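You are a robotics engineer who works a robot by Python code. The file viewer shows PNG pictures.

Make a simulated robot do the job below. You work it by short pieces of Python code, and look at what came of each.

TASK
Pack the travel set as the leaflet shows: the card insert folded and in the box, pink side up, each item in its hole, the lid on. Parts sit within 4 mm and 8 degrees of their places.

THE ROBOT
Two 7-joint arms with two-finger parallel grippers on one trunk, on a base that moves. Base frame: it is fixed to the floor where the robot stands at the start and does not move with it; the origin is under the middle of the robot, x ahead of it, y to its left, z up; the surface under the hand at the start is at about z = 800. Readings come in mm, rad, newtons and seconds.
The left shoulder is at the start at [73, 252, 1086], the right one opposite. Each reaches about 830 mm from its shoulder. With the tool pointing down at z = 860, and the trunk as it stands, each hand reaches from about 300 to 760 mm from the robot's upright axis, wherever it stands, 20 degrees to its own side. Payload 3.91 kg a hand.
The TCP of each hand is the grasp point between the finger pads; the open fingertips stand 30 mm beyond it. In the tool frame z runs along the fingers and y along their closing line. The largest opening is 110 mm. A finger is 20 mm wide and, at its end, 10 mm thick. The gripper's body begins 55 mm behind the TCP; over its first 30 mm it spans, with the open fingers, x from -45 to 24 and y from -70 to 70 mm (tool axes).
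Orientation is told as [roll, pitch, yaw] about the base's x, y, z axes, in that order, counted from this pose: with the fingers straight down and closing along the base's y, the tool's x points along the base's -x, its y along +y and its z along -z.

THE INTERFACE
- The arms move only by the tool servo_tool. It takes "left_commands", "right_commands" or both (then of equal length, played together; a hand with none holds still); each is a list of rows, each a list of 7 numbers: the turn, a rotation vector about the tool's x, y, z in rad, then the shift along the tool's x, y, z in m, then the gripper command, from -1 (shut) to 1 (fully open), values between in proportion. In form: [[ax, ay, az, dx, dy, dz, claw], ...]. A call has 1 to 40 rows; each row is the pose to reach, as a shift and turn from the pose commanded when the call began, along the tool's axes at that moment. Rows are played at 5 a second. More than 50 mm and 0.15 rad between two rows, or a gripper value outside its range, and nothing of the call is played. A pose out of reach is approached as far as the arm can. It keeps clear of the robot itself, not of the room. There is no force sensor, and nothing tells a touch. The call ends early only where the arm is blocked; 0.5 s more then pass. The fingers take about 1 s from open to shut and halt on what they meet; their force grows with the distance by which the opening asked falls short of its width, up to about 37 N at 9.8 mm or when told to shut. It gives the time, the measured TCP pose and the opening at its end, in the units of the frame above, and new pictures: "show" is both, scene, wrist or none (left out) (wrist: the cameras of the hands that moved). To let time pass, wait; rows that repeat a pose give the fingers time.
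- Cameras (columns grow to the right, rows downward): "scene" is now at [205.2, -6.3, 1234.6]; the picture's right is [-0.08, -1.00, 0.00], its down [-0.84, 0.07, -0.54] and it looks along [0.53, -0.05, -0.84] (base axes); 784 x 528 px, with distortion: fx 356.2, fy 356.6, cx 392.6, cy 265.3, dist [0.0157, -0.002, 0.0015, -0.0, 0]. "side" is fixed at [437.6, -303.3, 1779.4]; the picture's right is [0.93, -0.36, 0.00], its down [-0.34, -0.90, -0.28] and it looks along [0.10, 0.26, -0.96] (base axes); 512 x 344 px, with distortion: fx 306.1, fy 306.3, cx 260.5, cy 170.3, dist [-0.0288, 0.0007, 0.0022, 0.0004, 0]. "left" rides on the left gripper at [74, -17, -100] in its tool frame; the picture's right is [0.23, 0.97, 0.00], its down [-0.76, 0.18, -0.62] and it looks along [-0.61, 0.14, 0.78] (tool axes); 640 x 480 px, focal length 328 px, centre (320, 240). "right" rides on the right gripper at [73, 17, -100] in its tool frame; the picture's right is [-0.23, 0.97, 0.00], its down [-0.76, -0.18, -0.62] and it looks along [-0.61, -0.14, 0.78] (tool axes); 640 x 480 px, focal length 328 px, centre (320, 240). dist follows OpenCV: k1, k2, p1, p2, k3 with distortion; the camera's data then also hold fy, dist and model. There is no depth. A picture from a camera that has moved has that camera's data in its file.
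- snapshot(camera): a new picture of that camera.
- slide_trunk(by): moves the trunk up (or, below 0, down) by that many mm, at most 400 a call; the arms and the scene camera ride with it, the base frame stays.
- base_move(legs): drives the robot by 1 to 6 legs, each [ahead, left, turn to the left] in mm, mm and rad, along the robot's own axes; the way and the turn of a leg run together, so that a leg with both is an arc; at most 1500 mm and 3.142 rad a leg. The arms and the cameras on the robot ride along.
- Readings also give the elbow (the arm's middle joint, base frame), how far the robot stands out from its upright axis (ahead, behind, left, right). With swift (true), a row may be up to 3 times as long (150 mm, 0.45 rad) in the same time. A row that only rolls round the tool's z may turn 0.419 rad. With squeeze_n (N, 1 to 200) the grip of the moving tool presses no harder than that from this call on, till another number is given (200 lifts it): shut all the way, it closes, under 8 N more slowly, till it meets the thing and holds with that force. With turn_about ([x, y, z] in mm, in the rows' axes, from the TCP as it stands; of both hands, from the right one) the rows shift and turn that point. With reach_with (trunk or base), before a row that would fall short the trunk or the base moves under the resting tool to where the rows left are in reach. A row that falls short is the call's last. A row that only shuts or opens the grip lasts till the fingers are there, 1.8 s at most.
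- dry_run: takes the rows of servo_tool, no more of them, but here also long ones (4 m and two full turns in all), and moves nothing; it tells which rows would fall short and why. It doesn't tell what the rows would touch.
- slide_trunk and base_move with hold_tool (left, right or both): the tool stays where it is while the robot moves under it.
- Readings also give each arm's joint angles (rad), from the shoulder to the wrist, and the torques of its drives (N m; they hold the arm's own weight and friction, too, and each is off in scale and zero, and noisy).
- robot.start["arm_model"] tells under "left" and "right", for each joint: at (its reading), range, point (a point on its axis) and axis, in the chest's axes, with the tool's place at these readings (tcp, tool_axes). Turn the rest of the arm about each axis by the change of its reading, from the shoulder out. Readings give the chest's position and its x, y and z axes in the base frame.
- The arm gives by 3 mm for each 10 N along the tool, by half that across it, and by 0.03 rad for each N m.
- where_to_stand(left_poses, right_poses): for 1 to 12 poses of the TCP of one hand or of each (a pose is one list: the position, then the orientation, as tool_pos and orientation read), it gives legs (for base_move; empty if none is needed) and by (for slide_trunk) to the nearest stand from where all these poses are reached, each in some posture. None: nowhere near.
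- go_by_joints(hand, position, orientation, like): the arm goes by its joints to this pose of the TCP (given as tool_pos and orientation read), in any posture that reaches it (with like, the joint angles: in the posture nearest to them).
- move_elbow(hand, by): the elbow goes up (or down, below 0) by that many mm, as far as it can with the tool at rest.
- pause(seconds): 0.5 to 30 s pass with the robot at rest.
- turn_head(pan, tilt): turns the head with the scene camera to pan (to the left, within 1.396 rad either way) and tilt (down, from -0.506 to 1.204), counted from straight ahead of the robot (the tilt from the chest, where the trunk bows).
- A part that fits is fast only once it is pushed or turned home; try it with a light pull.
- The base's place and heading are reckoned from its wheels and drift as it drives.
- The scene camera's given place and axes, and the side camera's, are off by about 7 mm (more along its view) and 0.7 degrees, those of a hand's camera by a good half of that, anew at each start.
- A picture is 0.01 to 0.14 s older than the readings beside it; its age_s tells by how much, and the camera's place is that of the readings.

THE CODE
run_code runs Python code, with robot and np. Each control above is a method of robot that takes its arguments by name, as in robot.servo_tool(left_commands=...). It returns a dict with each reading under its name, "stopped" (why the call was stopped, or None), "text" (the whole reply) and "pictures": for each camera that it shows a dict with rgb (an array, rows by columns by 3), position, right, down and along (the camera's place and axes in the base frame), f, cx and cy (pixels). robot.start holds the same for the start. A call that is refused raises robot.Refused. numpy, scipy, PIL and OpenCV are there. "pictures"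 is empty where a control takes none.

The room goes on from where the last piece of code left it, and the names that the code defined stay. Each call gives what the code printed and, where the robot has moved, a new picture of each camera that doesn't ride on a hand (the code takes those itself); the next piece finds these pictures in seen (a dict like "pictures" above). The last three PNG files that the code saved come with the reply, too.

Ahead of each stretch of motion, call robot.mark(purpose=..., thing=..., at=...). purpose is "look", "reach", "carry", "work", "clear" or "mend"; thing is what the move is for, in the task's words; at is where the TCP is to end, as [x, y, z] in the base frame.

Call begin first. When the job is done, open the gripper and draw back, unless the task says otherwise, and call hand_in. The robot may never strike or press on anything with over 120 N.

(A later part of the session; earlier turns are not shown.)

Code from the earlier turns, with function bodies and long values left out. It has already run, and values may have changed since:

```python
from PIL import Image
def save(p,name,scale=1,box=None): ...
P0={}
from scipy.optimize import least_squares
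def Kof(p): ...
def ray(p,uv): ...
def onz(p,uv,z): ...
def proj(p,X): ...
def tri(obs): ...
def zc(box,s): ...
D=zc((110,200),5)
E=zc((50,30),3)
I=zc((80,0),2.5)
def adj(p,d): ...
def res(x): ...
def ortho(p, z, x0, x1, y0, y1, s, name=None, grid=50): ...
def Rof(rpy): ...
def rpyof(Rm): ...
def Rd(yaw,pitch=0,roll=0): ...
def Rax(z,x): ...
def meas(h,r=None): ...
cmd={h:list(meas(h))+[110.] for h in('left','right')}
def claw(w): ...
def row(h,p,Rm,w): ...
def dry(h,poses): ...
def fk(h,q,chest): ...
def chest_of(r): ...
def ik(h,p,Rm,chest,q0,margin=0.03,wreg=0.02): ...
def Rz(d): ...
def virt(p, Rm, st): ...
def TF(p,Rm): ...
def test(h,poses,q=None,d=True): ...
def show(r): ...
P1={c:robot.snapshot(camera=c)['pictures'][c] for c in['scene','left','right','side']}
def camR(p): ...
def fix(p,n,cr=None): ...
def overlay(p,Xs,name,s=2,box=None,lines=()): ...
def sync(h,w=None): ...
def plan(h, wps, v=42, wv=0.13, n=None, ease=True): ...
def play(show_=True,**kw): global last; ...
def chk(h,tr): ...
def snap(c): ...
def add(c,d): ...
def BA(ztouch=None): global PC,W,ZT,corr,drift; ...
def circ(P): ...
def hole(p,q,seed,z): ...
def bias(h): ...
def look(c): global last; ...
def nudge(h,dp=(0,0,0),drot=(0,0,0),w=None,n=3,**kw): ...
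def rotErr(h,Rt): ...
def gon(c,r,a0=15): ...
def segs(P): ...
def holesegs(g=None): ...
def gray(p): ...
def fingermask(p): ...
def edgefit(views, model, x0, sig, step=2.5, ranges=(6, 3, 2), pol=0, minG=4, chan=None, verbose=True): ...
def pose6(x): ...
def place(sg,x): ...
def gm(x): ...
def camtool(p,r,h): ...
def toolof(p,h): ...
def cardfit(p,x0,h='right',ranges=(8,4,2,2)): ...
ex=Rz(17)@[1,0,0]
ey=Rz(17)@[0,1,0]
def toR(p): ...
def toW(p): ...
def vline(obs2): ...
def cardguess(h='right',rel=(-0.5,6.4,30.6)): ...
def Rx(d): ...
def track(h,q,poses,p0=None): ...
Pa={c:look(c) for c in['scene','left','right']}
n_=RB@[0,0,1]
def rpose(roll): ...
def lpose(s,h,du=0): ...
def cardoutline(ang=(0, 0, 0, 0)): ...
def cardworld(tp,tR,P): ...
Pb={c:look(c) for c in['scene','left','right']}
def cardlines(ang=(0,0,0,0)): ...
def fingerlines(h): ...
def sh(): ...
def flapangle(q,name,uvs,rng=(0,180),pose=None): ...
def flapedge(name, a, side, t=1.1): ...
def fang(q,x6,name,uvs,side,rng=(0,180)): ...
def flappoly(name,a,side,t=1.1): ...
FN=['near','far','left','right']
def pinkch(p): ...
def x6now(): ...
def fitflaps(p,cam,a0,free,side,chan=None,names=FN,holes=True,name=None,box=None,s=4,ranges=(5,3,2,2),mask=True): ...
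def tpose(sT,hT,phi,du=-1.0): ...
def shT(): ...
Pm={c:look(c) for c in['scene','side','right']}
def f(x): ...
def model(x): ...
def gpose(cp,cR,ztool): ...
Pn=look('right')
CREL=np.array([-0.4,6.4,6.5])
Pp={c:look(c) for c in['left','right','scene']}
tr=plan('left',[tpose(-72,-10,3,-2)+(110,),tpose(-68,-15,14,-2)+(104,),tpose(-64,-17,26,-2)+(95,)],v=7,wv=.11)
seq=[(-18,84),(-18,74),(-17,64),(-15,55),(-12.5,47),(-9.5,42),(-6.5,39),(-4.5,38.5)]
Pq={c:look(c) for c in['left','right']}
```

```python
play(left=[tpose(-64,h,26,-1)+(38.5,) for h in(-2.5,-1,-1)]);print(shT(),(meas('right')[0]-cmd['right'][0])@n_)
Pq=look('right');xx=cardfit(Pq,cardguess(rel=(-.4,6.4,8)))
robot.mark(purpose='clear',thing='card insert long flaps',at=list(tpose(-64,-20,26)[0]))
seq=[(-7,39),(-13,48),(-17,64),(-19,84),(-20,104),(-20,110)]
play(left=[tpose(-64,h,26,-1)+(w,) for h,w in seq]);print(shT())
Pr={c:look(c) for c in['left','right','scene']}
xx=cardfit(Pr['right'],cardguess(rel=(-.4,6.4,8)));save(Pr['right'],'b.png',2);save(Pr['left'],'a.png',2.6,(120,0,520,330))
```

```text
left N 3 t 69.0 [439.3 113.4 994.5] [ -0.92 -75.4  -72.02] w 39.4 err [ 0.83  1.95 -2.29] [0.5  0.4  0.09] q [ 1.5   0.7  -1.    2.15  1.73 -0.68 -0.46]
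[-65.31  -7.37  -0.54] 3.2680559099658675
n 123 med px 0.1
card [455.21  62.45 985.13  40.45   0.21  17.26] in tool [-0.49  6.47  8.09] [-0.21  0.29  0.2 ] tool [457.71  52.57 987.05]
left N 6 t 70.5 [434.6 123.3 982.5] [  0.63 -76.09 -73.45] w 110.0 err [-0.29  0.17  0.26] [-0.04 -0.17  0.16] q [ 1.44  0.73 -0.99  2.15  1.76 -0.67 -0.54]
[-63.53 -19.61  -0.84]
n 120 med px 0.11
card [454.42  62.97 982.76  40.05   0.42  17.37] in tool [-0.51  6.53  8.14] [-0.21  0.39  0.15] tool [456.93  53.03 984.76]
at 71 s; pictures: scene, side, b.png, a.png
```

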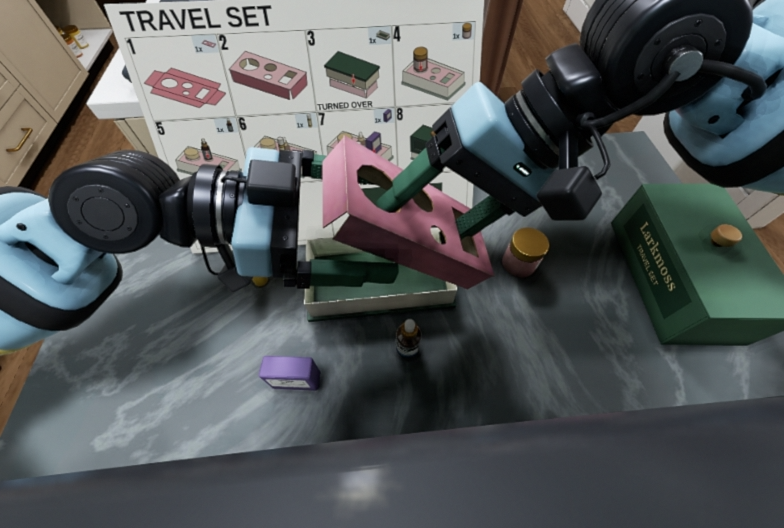

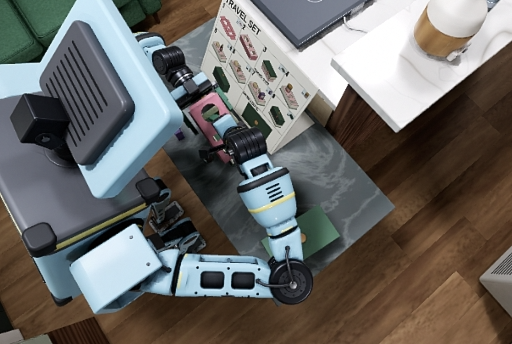

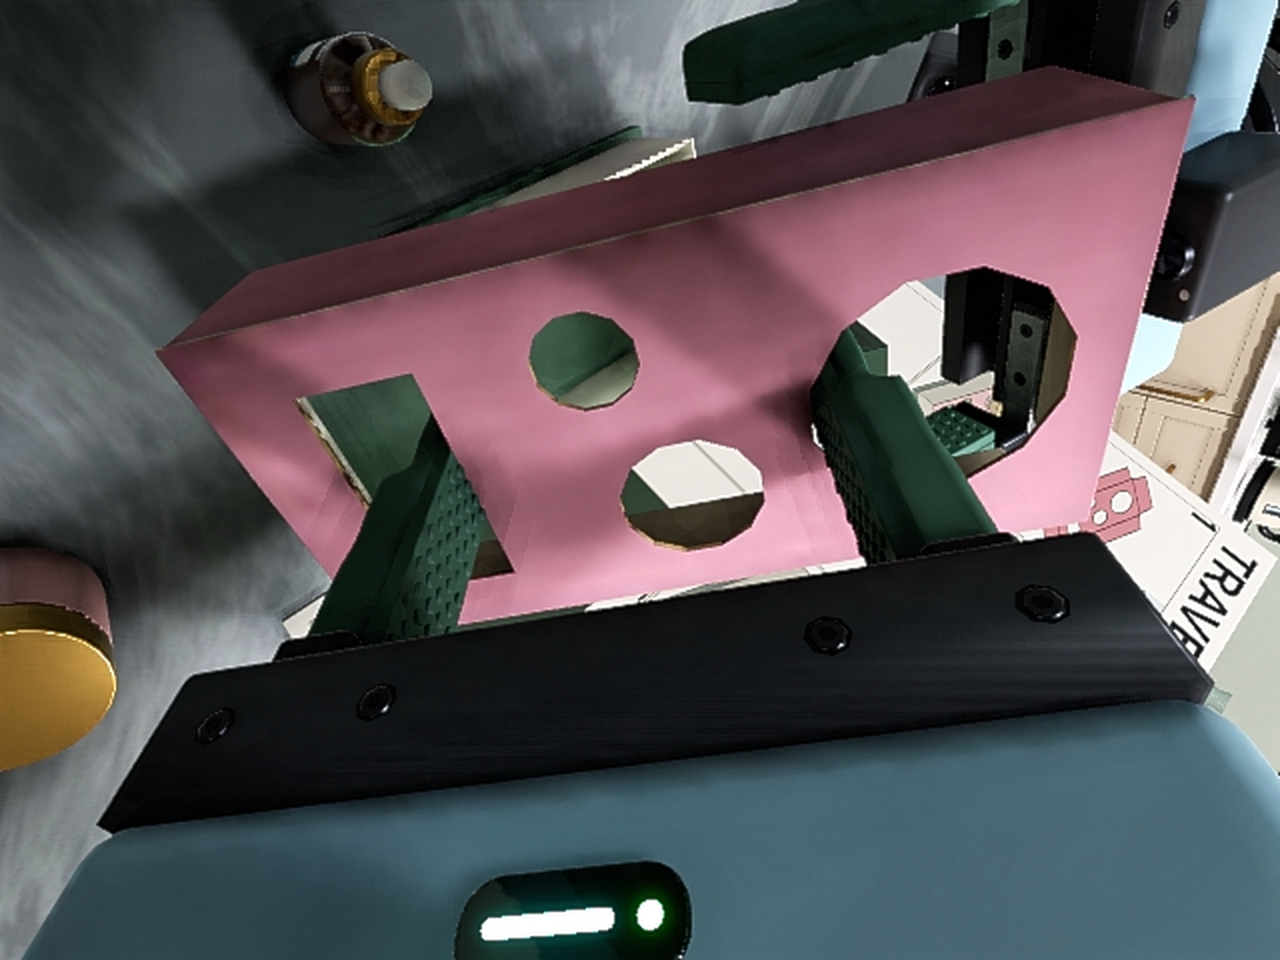

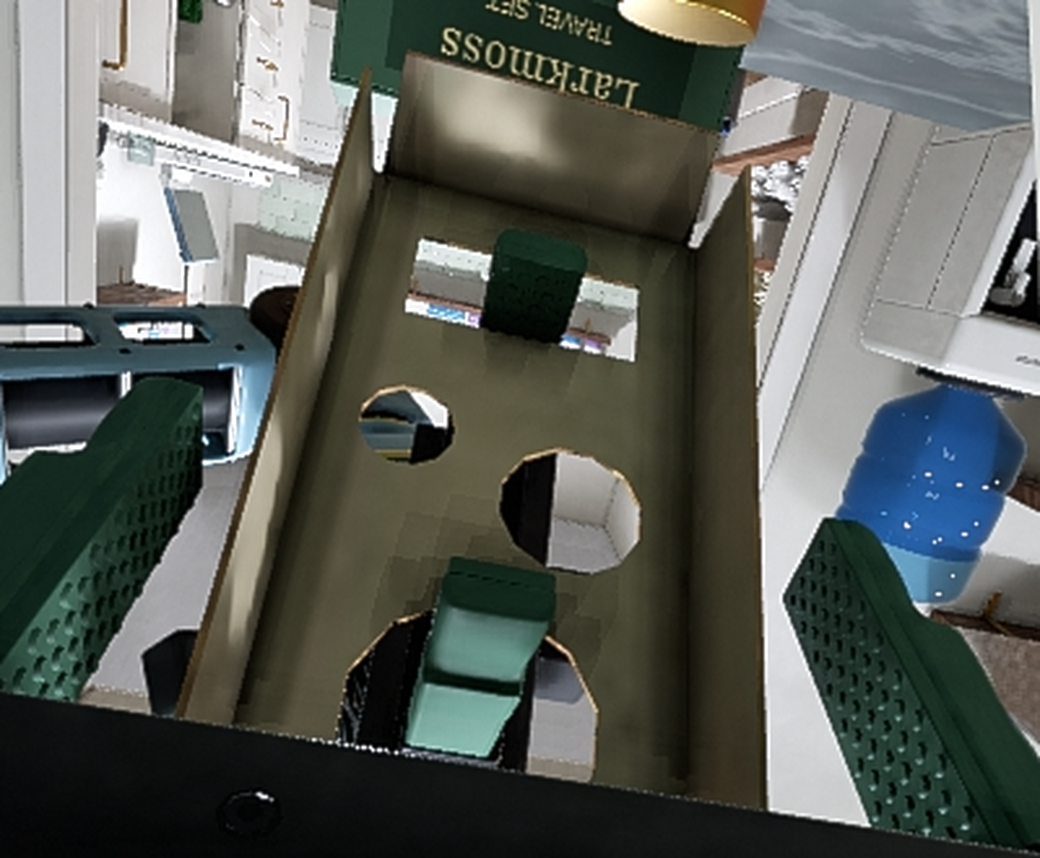

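```python
ql=fix(Pr['left'],'left')
def model(x):
    sg=[(a-[0,0,.55],b-[0,0,.55]) for a,b in holesegs()]
    for i,k in((0,'near'),(1,'far')): e=flapedge(k,x[6+i],1);sg+=[(e[0],e[1])]
    sg+=segs(flappoly('right',x[8],-1))
    return place(sg,x[:6])
xl=edgefit([(ql,fingermask(Pr['left']))],model,np.r_[x6now(),86,86,87],[5,5,5,1,1,1,10,10,10],ranges=(6,4,2,2));print(xl-np.r_[x6now(),0,0,0])
overlay(ql,[],'a.png',3,(160,0,480,320),lines=[np.array(sg[:2]) for sg in model(xl)])
print('near by right cam',fang(fix(Pr['right'],'right'),xx,'near',[(256/2-.25,269/2-.25),(1053/2-.25,65/2-.25)],1,(60,120)))
print('far by right cam',fang(fix(Pr['right'],'right'),xx,'far',[(626/2-.25,517/2-.25),(762/2-.25,492/2-.25)],-1,(60,120)))
save(Pn,'b.png',7,(480,10,620,240));save(P1['right'],'c.png',5,(355,0,610,180))
```

```text
n 284 med px 0.25
[ 0.78 -4.6   0.92  0.09  0.02  0.3  86.95 87.35 84.01]
near by right cam (0.12, 88.0)
far by right cam (0.14, 86.0)
at 71 s; pictures: a.png, b.png, c.png
```

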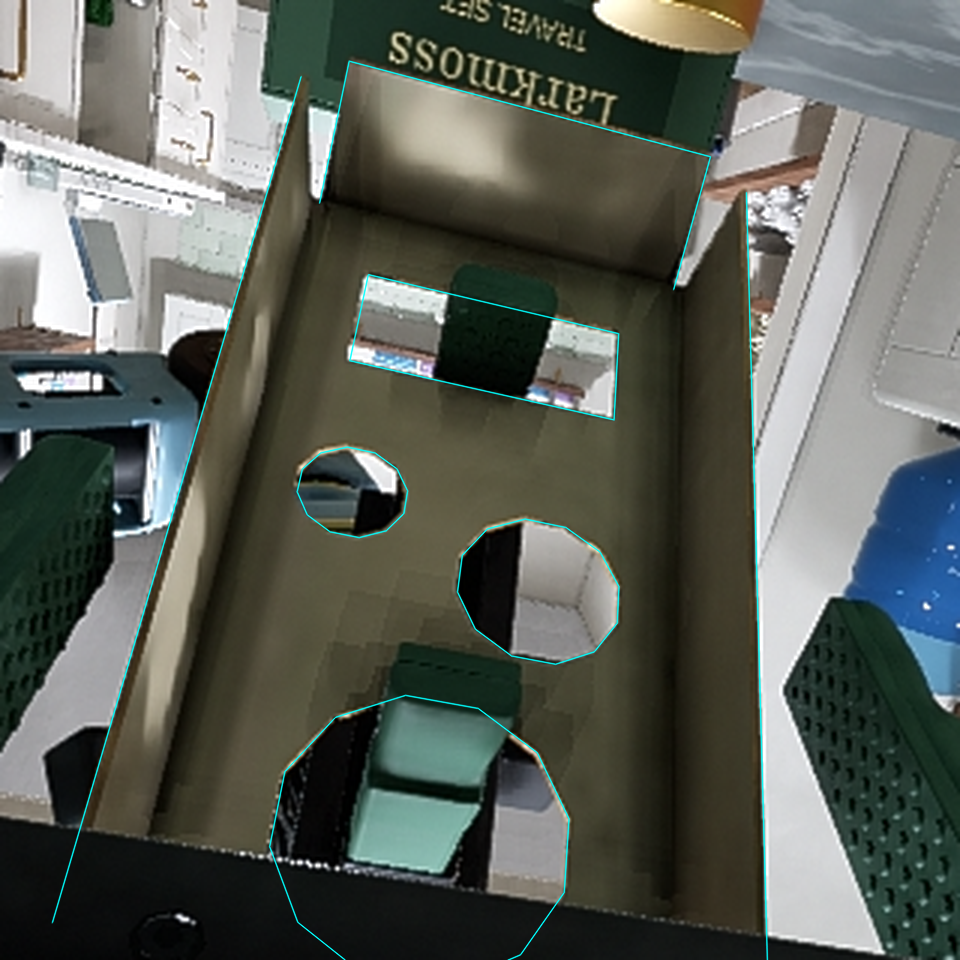

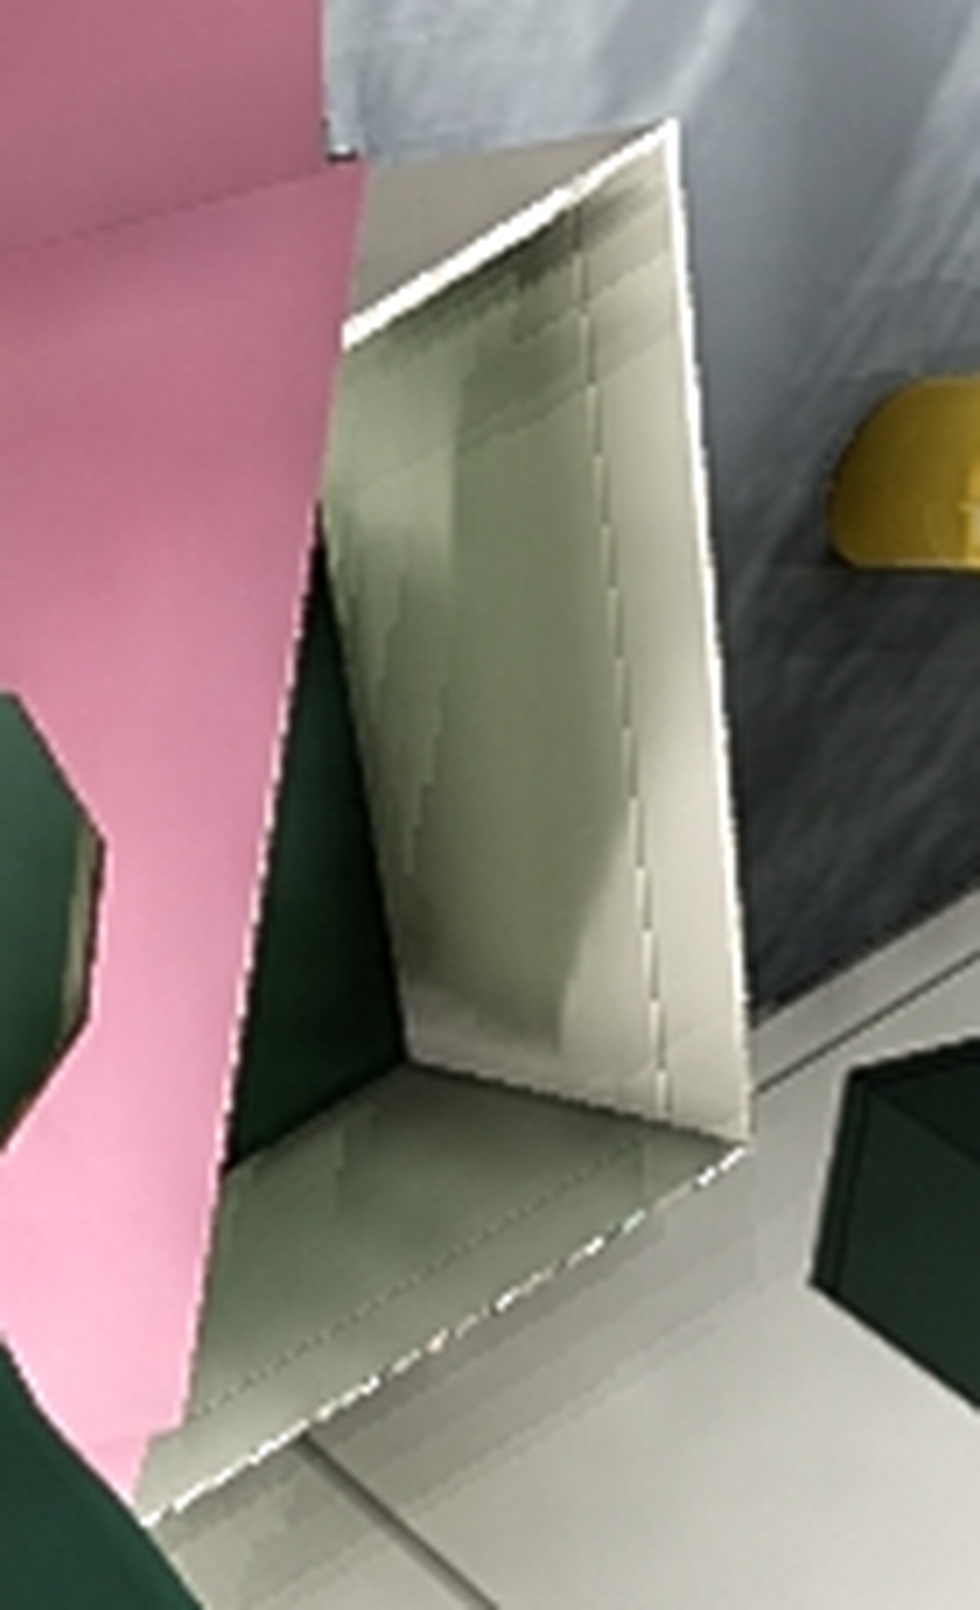

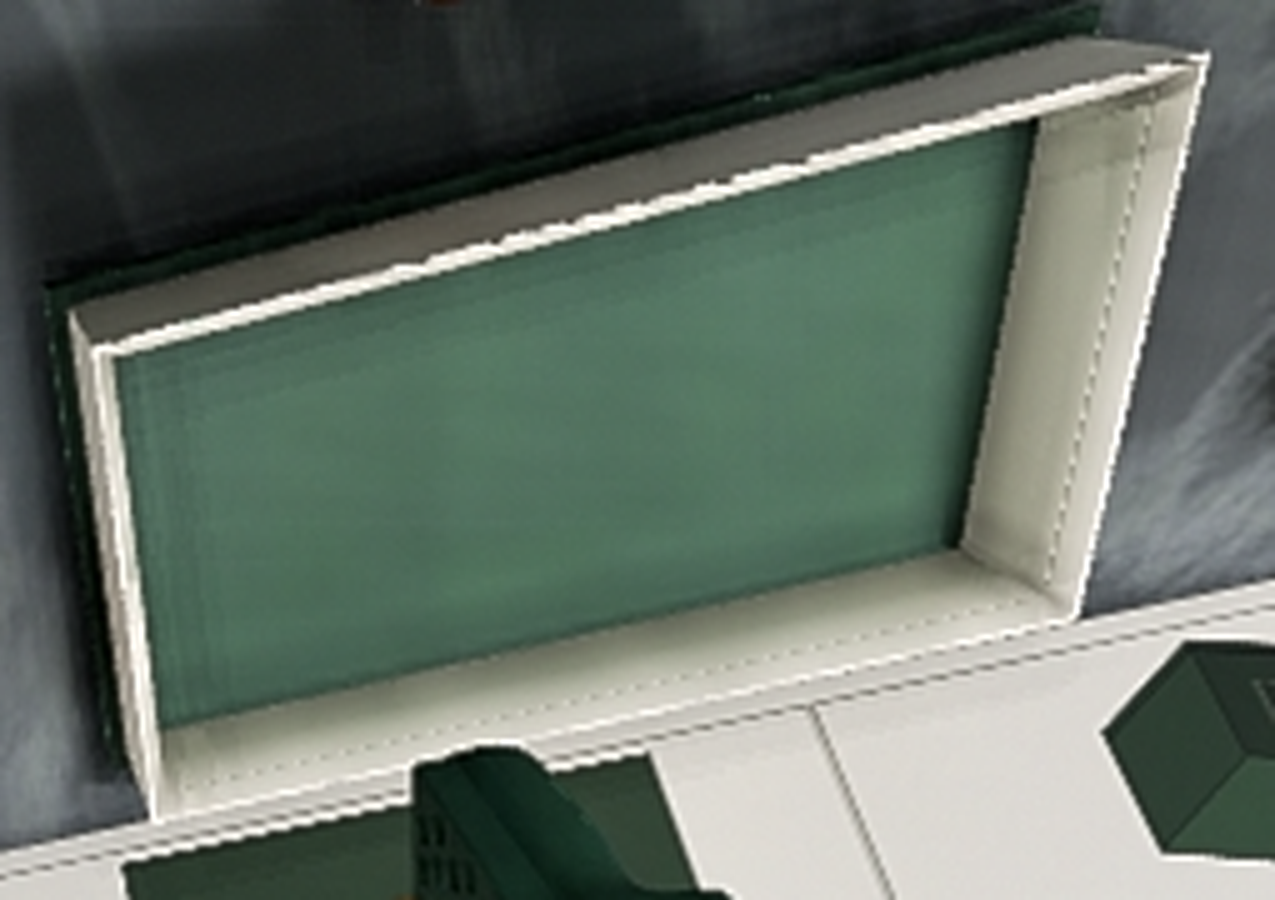

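```python
def rect(a,b,z): return [(-a,-b,z),(a,-b,z),(a,b,z),(-a,b,z),(-a,-b,z)]
def boxplace(sg,x): return place(sg,[x[0],x[1],0,0,0,x[2]])
z_=zc((355,0),5)
bo={'R1':{'NL':z_(1210,53),'FL':z_(1079,619),'NR':z_(93,347),'FR':z_(153,822),'fFL':z_(960,547),'bNR':z_(45,284),'bNL':z_(1100,3)},
    'L':{'NL':E(819,375),'FL':E(834,589),'FR':E(409,614),'fFL':E(818,535),'fFR':E(438,558),'bNL':E(828,321)},
    'R':{'NR':I(1055,243),'FR':I(1095,433),'bNR':I(1000,212)},
    'S':{'NL':D(508,594),'FL':D(458,276),'FR':D(1141,61),'NR':D(1258,328),'fFL':D(539,350),'fFR':D(1142,160)}}
sgn={'NL':(-1,1),'FL':(1,1),'NR':(-1,-1),'FR':(1,-1)}
def bpt(k,x):
    s=sgn[k[-2:]];a,b,z={'f':x[6:9],'b':x[9:12]}.get(k[0],x[3:6]);return np.r_[x[:2],0]+Rz(x[2])@[s[0]*a,s[1]*b,z]
def f(x): return np.concatenate([proj(PC[c],bpt(k,x))[0]-uv for c,d in bo.items() for k,uv in d.items()]+[[(x[11]-801)/2]])
s=least_squares(f,[473,116,17,49,95,841,46,92,807,53,99,800],loss='soft_l1');print(s.x,np.round(s.fun,1))
BX=s.x
def boxlines(x): return [np.r_[x[:2],0]+np.array(rect(*x[i:i+3]))@Rz(x[2]).T for i in(3,6,9)]
overlay(PC['R1'],[],'a.png',5,(355,0,610,180),lines=boxlines(BX))
overlay(fix(Pn,'right'),[],'b.png',4,(330,0,640,320),lines=boxlines(BX))
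```

```text
[472.34 115.84  17.19  49.62  95.92 841.96  43.6   89.36 807.65  54.18 100.27 801.26] [-0.2  0.2 -0.4 -0.1  0.2 -0.1  0.2 -0.4 -0.1 -0.3 -0.1  0.2 -0.2 -0.3 -0.1  0.1  0.  -0.1 -1.  -0.3 -0.   0.1  0.4 -0.1  0.1  0.3 -0.8 -0.1  1.3
  1.9  0.  -0.1 -0.3 -0.3 -0.6 -0.1  0.   0.3  0.1  0.4 -0.3  0.3 -0.2 -0.6  0.1]
at 71 s; pictures: a.png, b.png
```

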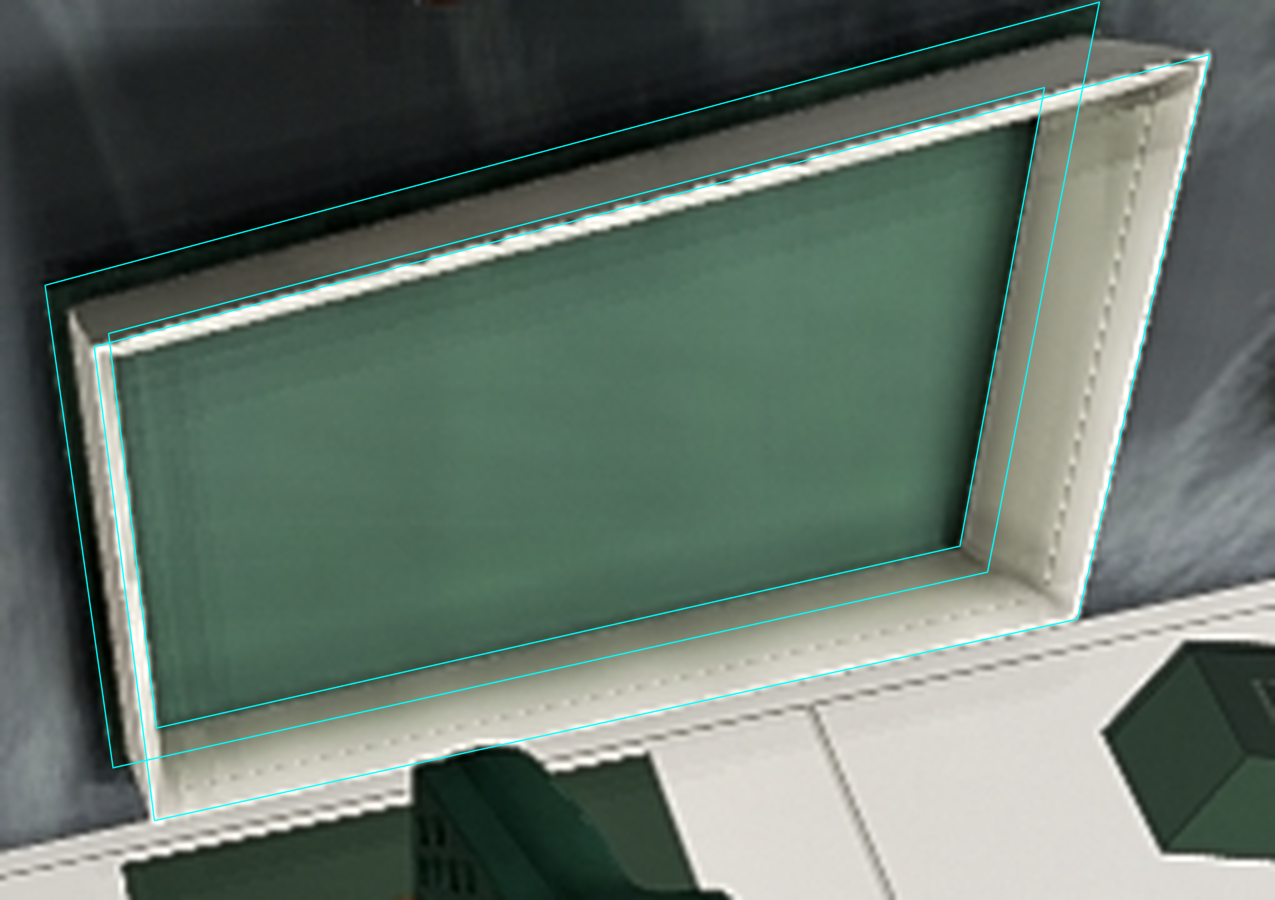

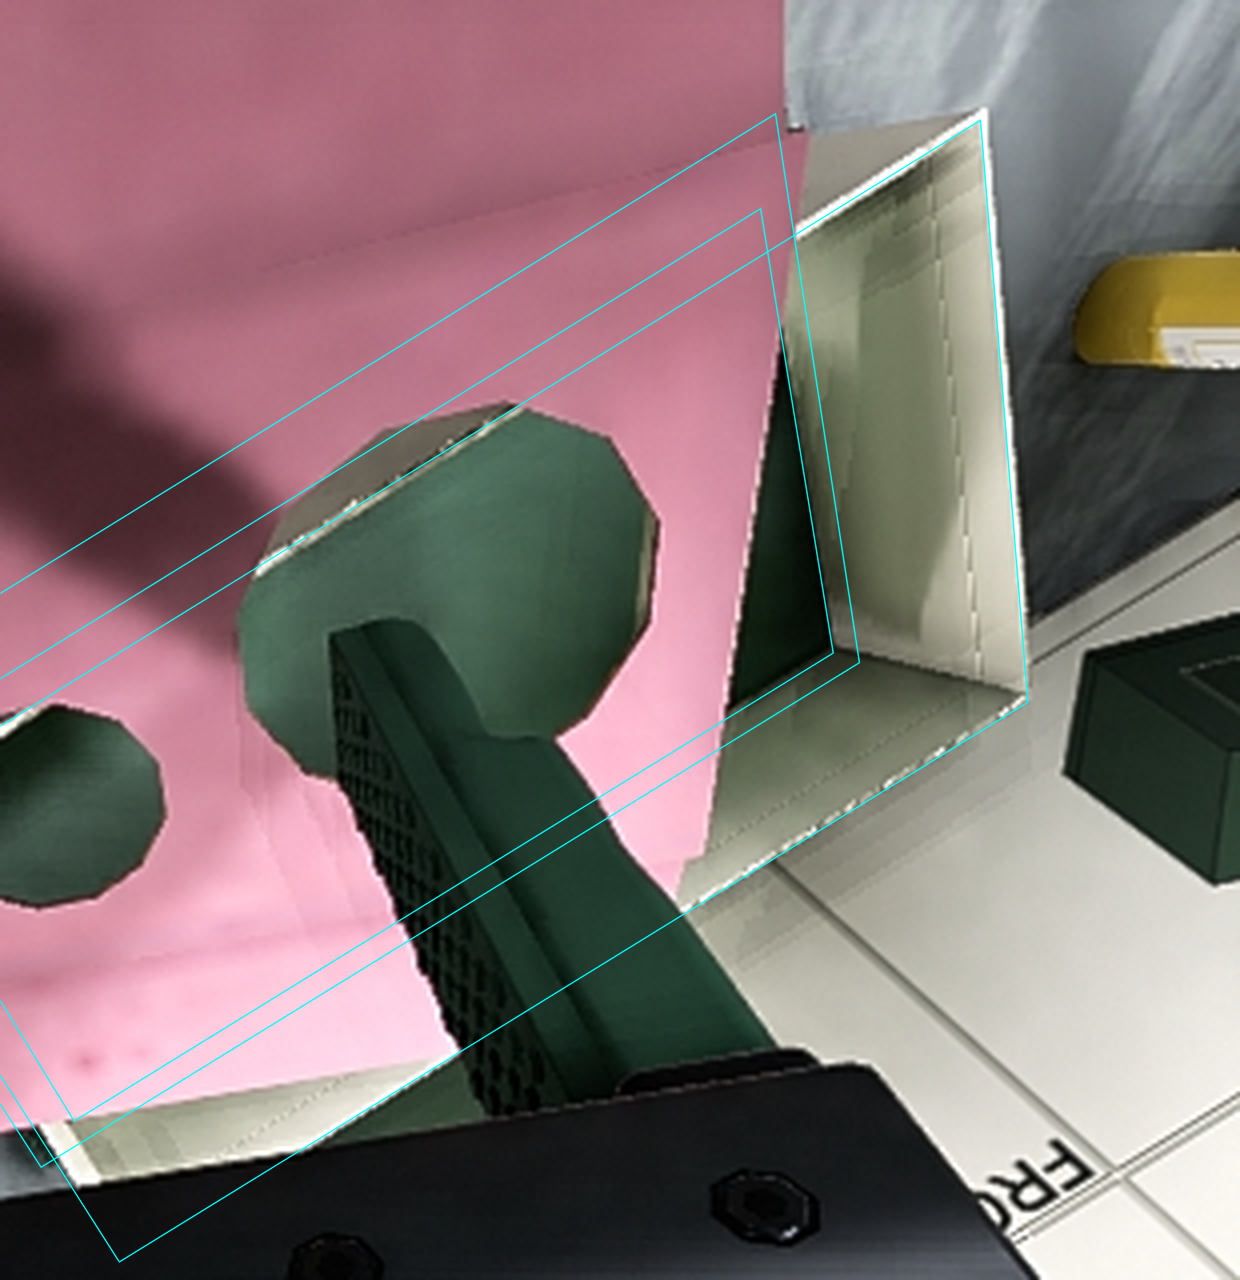

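```python
def crop(p,box,s,rot=0):
    im=Image.fromarray(p['rgb']).crop(box);im=im.resize((int(im.width*s),int(im.height*s)),Image.LANCZOS)
    return im.rotate(rot,expand=True,resample=Image.BICUBIC) if rot else im
def sheet(ims,name,W_=1500):
    x=y=0;h=0;pos=[]
    for im in ims:
        if x+im.width>W_: x=0;y+=h;h=0
        pos.append((x,y));x+=im.width;h=max(h,im.height)
    out=Image.new('RGB',(W_,y+h))
    for im,p in zip(ims,pos): out.paste(im,p)
    out.save(name)
sheet([crop(Pp['left'],(540,190,640,320),5,180),crop(Pr['left'],(530,180,640,290),5,180),crop(Pb['left'],(500,140,610,225),5,180),crop(Pa['scene'],(165,115,405,190),6),crop(Pa['scene'],(395,20,480,105),6),crop(P1['right'],(540,170,640,270),5,180)],'a.png')
sheet([crop(Pm['right'],(355,80,440,135),8),crop(Pn,(585,45,640,105),8),crop(Pa['left'],(260,170,305,230),7),crop(P0['scene'],(118,270,180,322),8),crop(P1['right'],(245,105,315,185),6),crop(P0['right'],(380,148,448,218),6),crop(Pa['left'],(60,28,140,88),7),crop(P0['left'],(175,82,235,140),7)],'b.png')
```

```text
at 71 s; pictures: b.png
```

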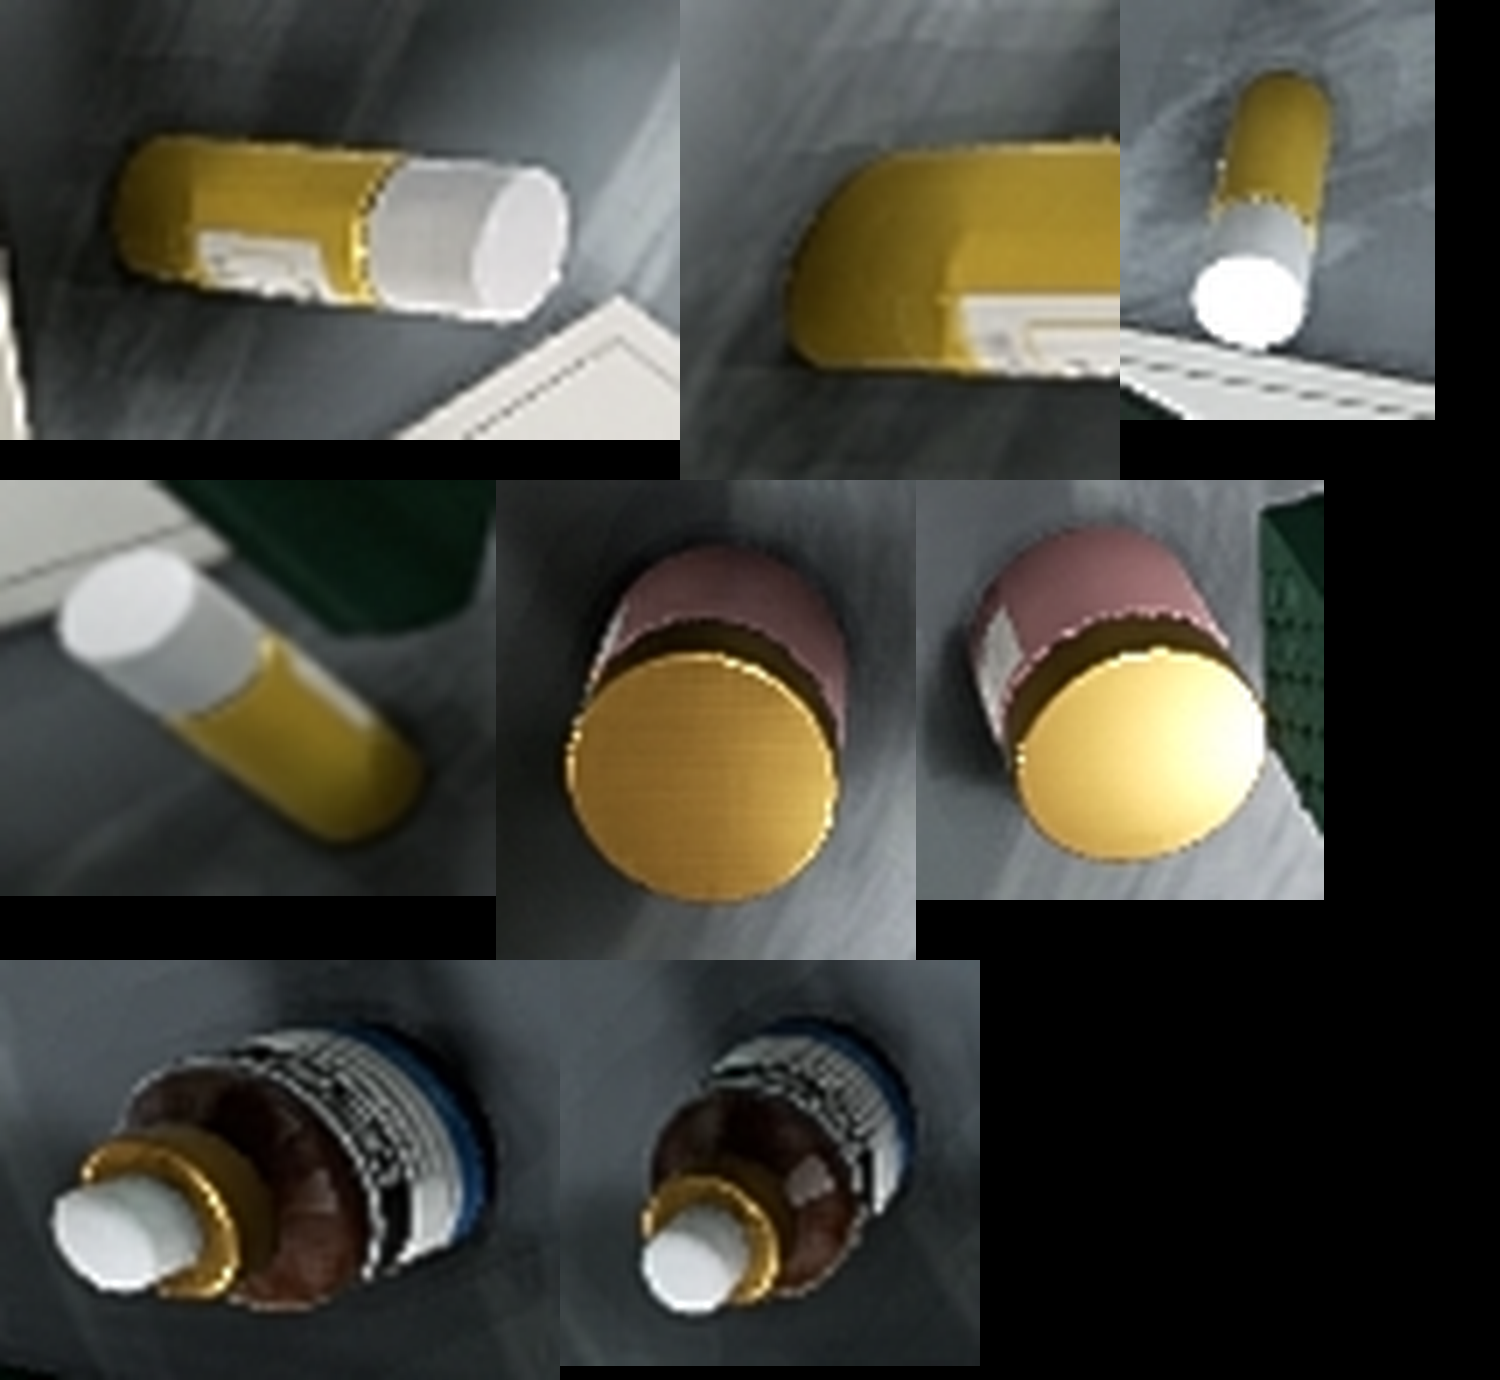

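View /workdir/runs/start0/a.png

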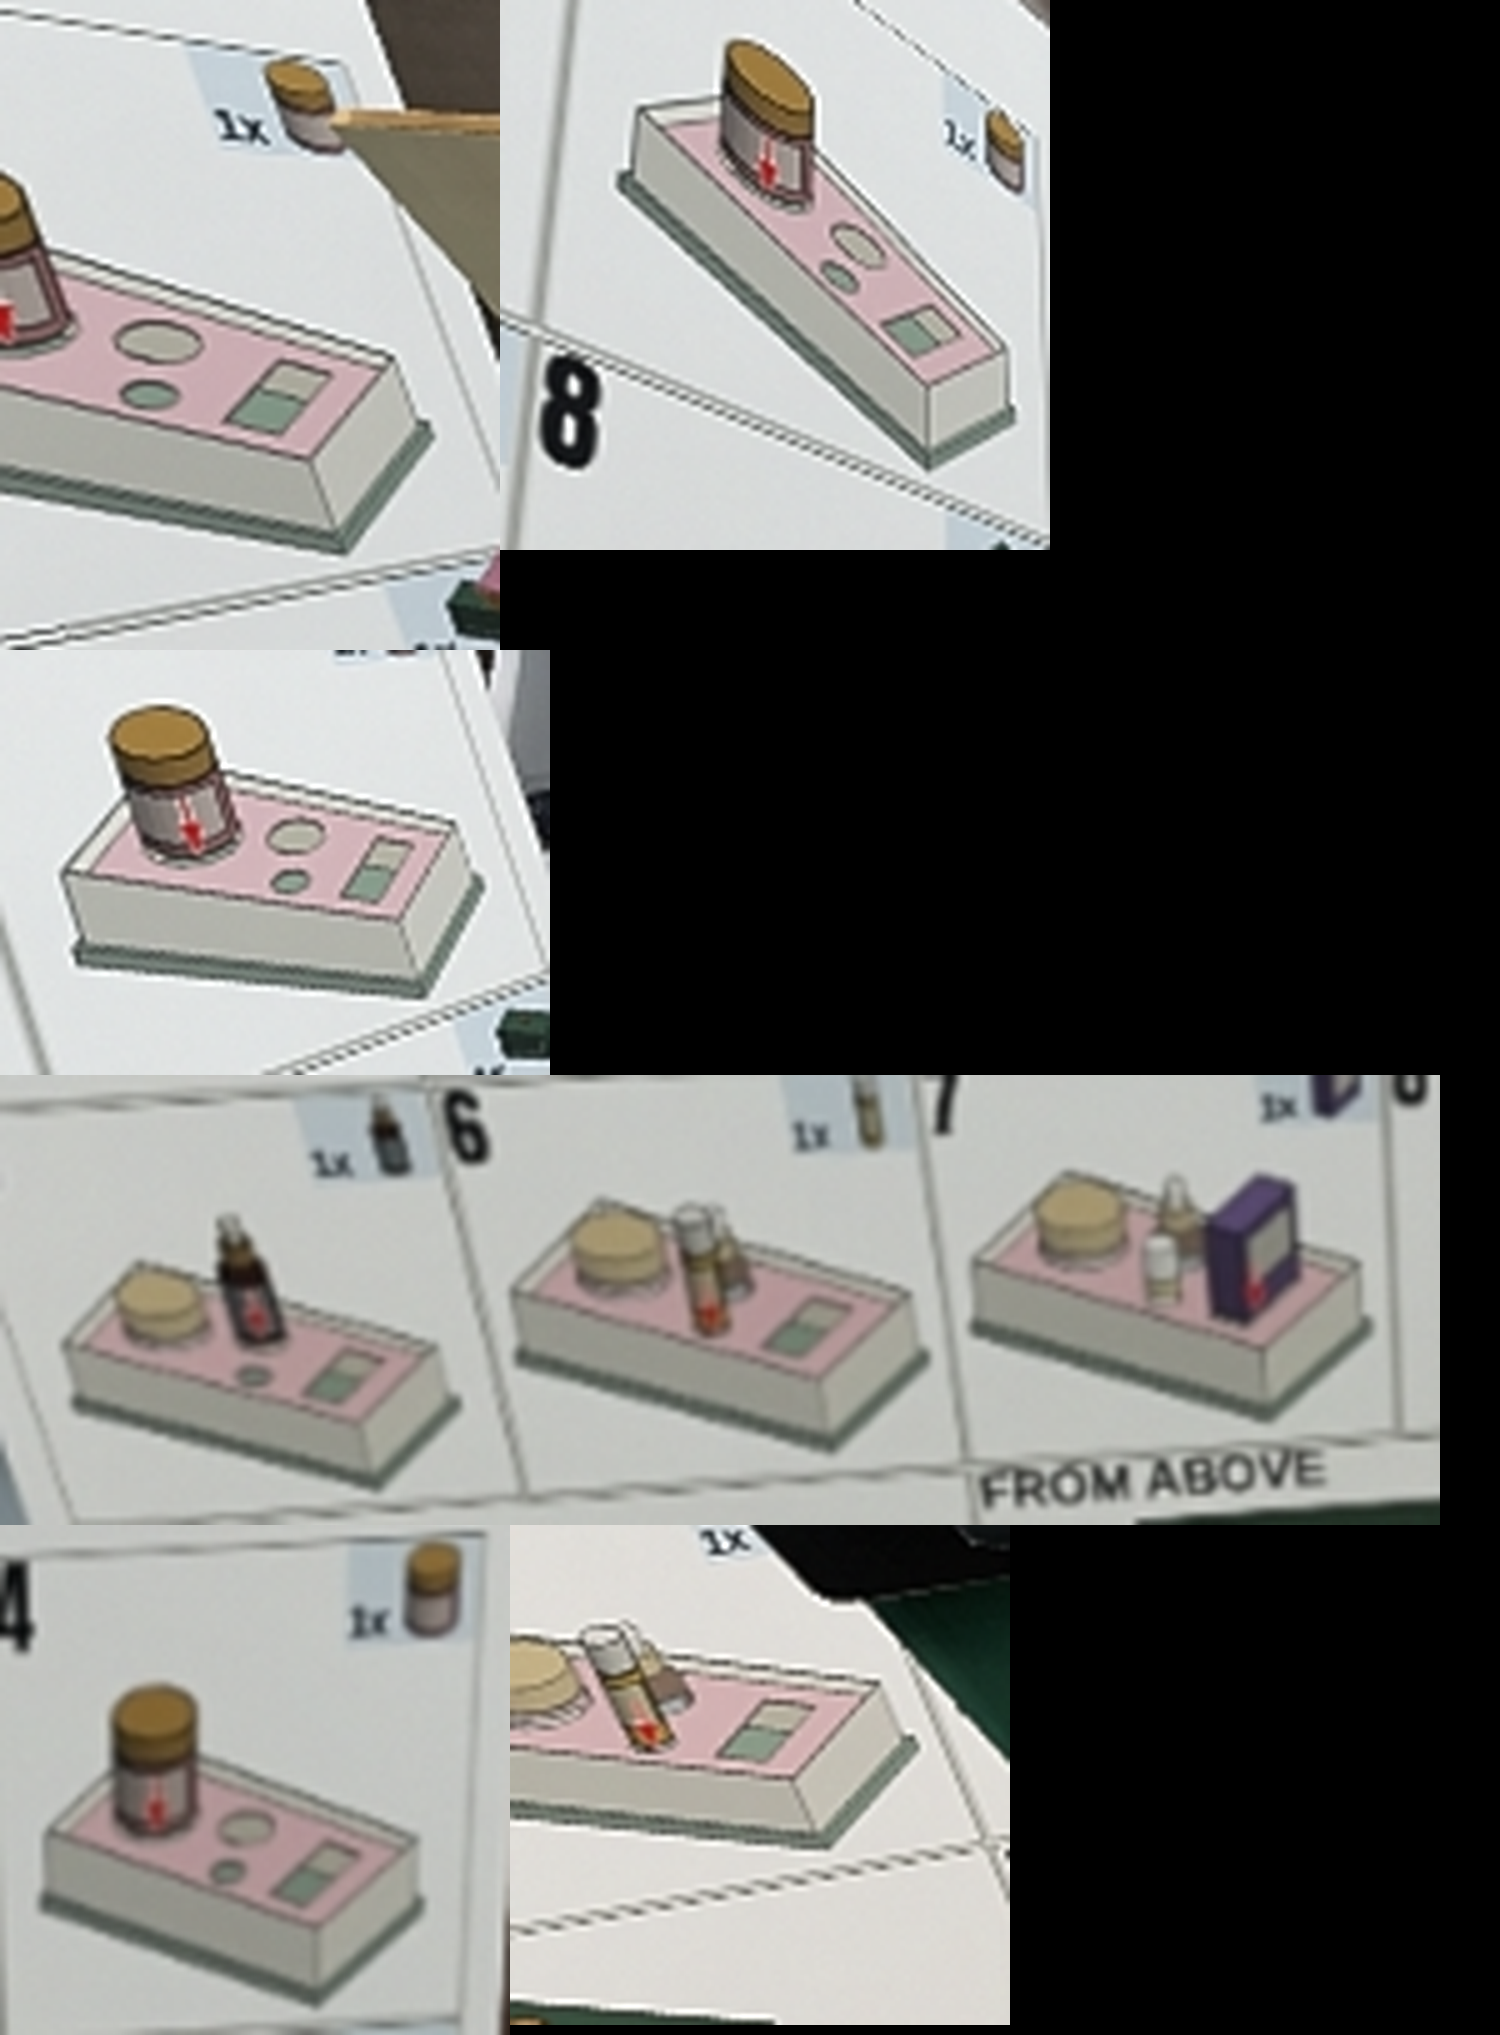

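```python
lp,lR,_=cmd['left']
trL=plan('left',[(lp-lR@[0,0,1]*95,None,None),(toW([425,190,1020]),Rz(17)@Rx(-40)@Rd(-100),70),(toW([420,270,1000]),Rd(17-125),45)],v=42,wv=.14)
bc=np.array([BX[0]+0.3,BX[1]+0.6]);byaw=BX[2]
def boxpose(z,dx=0,dy=0,dyaw=0):
    Rm=Rd(byaw+dyaw-0.15);c=np.r_[bc,0]+Rz(byaw)@[dx,dy,0];p=c-Rm@[CREL[0],CREL[1],0];p[2]=z;return p,Rm
robot.mark(purpose='carry',thing='card insert',at=list(boxpose(843)[0]))
pB,RBx=boxpose(890)
trR=[tuple(cmd['right'])]*4+plan('right',[(pB+[0,0,45]-8*ex-12*ey,Rz(17)@Rx(8)@Rd(0),None),(pB,RBx,None)],v=26,wv=.1)
N=max(len(trL),len(trR));trL+=[trL[-1]]*(N-len(trL));trR+=[trR[-1]]*(N-len(trR))
pts3=np.vstack([np.linspace(a,b,8) for v in cardoutline((87,87,87,87)).values() for a,b in zip(v,v[1:])])
for (p,Rm,w),a in zip(trL,trR):
    Cw=cardworld(a[0],a[1],pts3);F_=np.array([p+Rm@[xx_,sg*(w/2+yy),zz] for xx_ in(-10,10) for sg in(-1,1) for yy in(0,10) for zz in(30,10,-20,-50)])
    print(round(np.linalg.norm(Cw[:,None]-F_[None],axis=2).min()),round(Cw[:,2].min()),end=' | ')
print(N,robot.dry_run(left_commands=[row('left',*x) for x in trL],right_commands=[row('right',*x) for x in trR])['text'])
```

```text
10 900 | 14 900 | 32 900 | 54 900 | 72 901 | 84 903 | 94 903 | 107 900 | 121 897 | 134 892 | 146 886 | 161 873 | 177 858 | 186 852 | 188 852 | 15 every row is in reach
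at 71 s; pictures: scene, side
```

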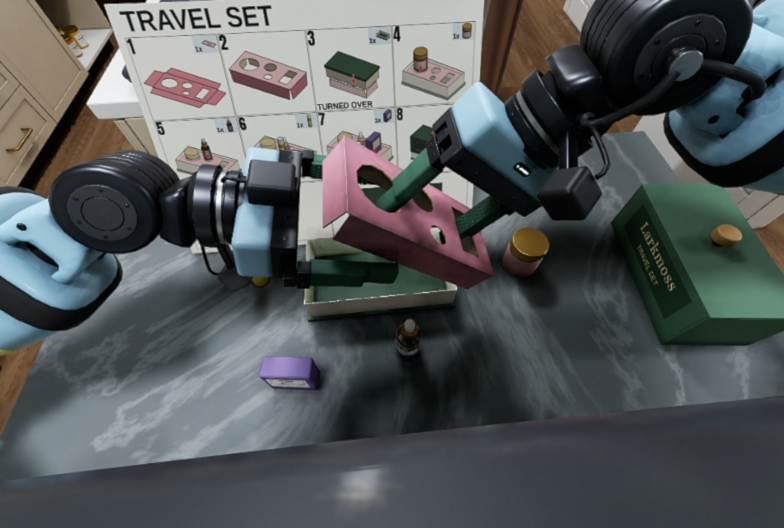

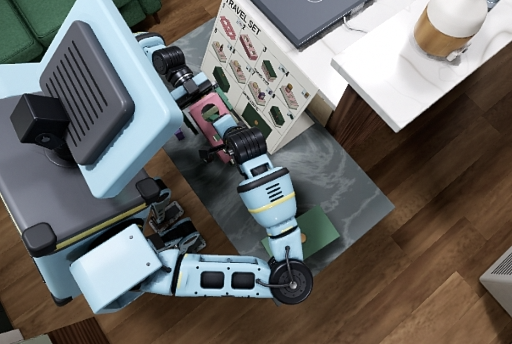

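```python
play(left=trL,right=trR)
Ps={c:look(c) for c in['right','scene','left']}
xx=cardfit(Ps['right'],cardguess(rel=(-.4,6.4,8)))
def cardlines6(x,ang=(87,87,87,87)): 
    p,Rm=pose6(x);return [p+np.array(flappoly(k,a,1))@Rm.T for k,a in zip(FN,ang)]
overlay(fix(Ps['right'],'right'),[],'a.png',2.3,(0,0,640,330),lines=boxlines(BX)[:1]+cardlines6(xx))
overlay(fix(Ps['scene'],'scene'),[],'b.png',6,(285,190,485,340),lines=boxlines(BX)[:1]+cardlines6(xx))
save(Ps['left'],'c.png',2)
```

```text
left N 15 t 74.0 [358.1 379.3 999.9] [  -0.06    0.06 -107.89] w 45.6 err [-0.61  1.5  -0.1 ] [0.07 0.04 0.11] q [ 2.06  1.02 -1.18  2.13  1.74 -1.89 -1.04]
right N 15 t 74.0 [474.6 110.1 888.9] [-0.06 -0.17 17.07] w 75.7 err [ 0.47 -0.1  -1.1 ] [-0.   -0.18  0.03] q [ 2.07  0.31 -1.56  1.8  -1.6   1.57 -1.66]
n 118 med px 0.07
card [472.73 115.07 881.11  -0.08   0.3   17.08] in tool [-0.5   6.49  8.11] [-0.17  0.33  0.19] tool [474.14 108.7  889.2 ]
at 74 s; pictures: scene, side, a.png, b.png, c.png
```

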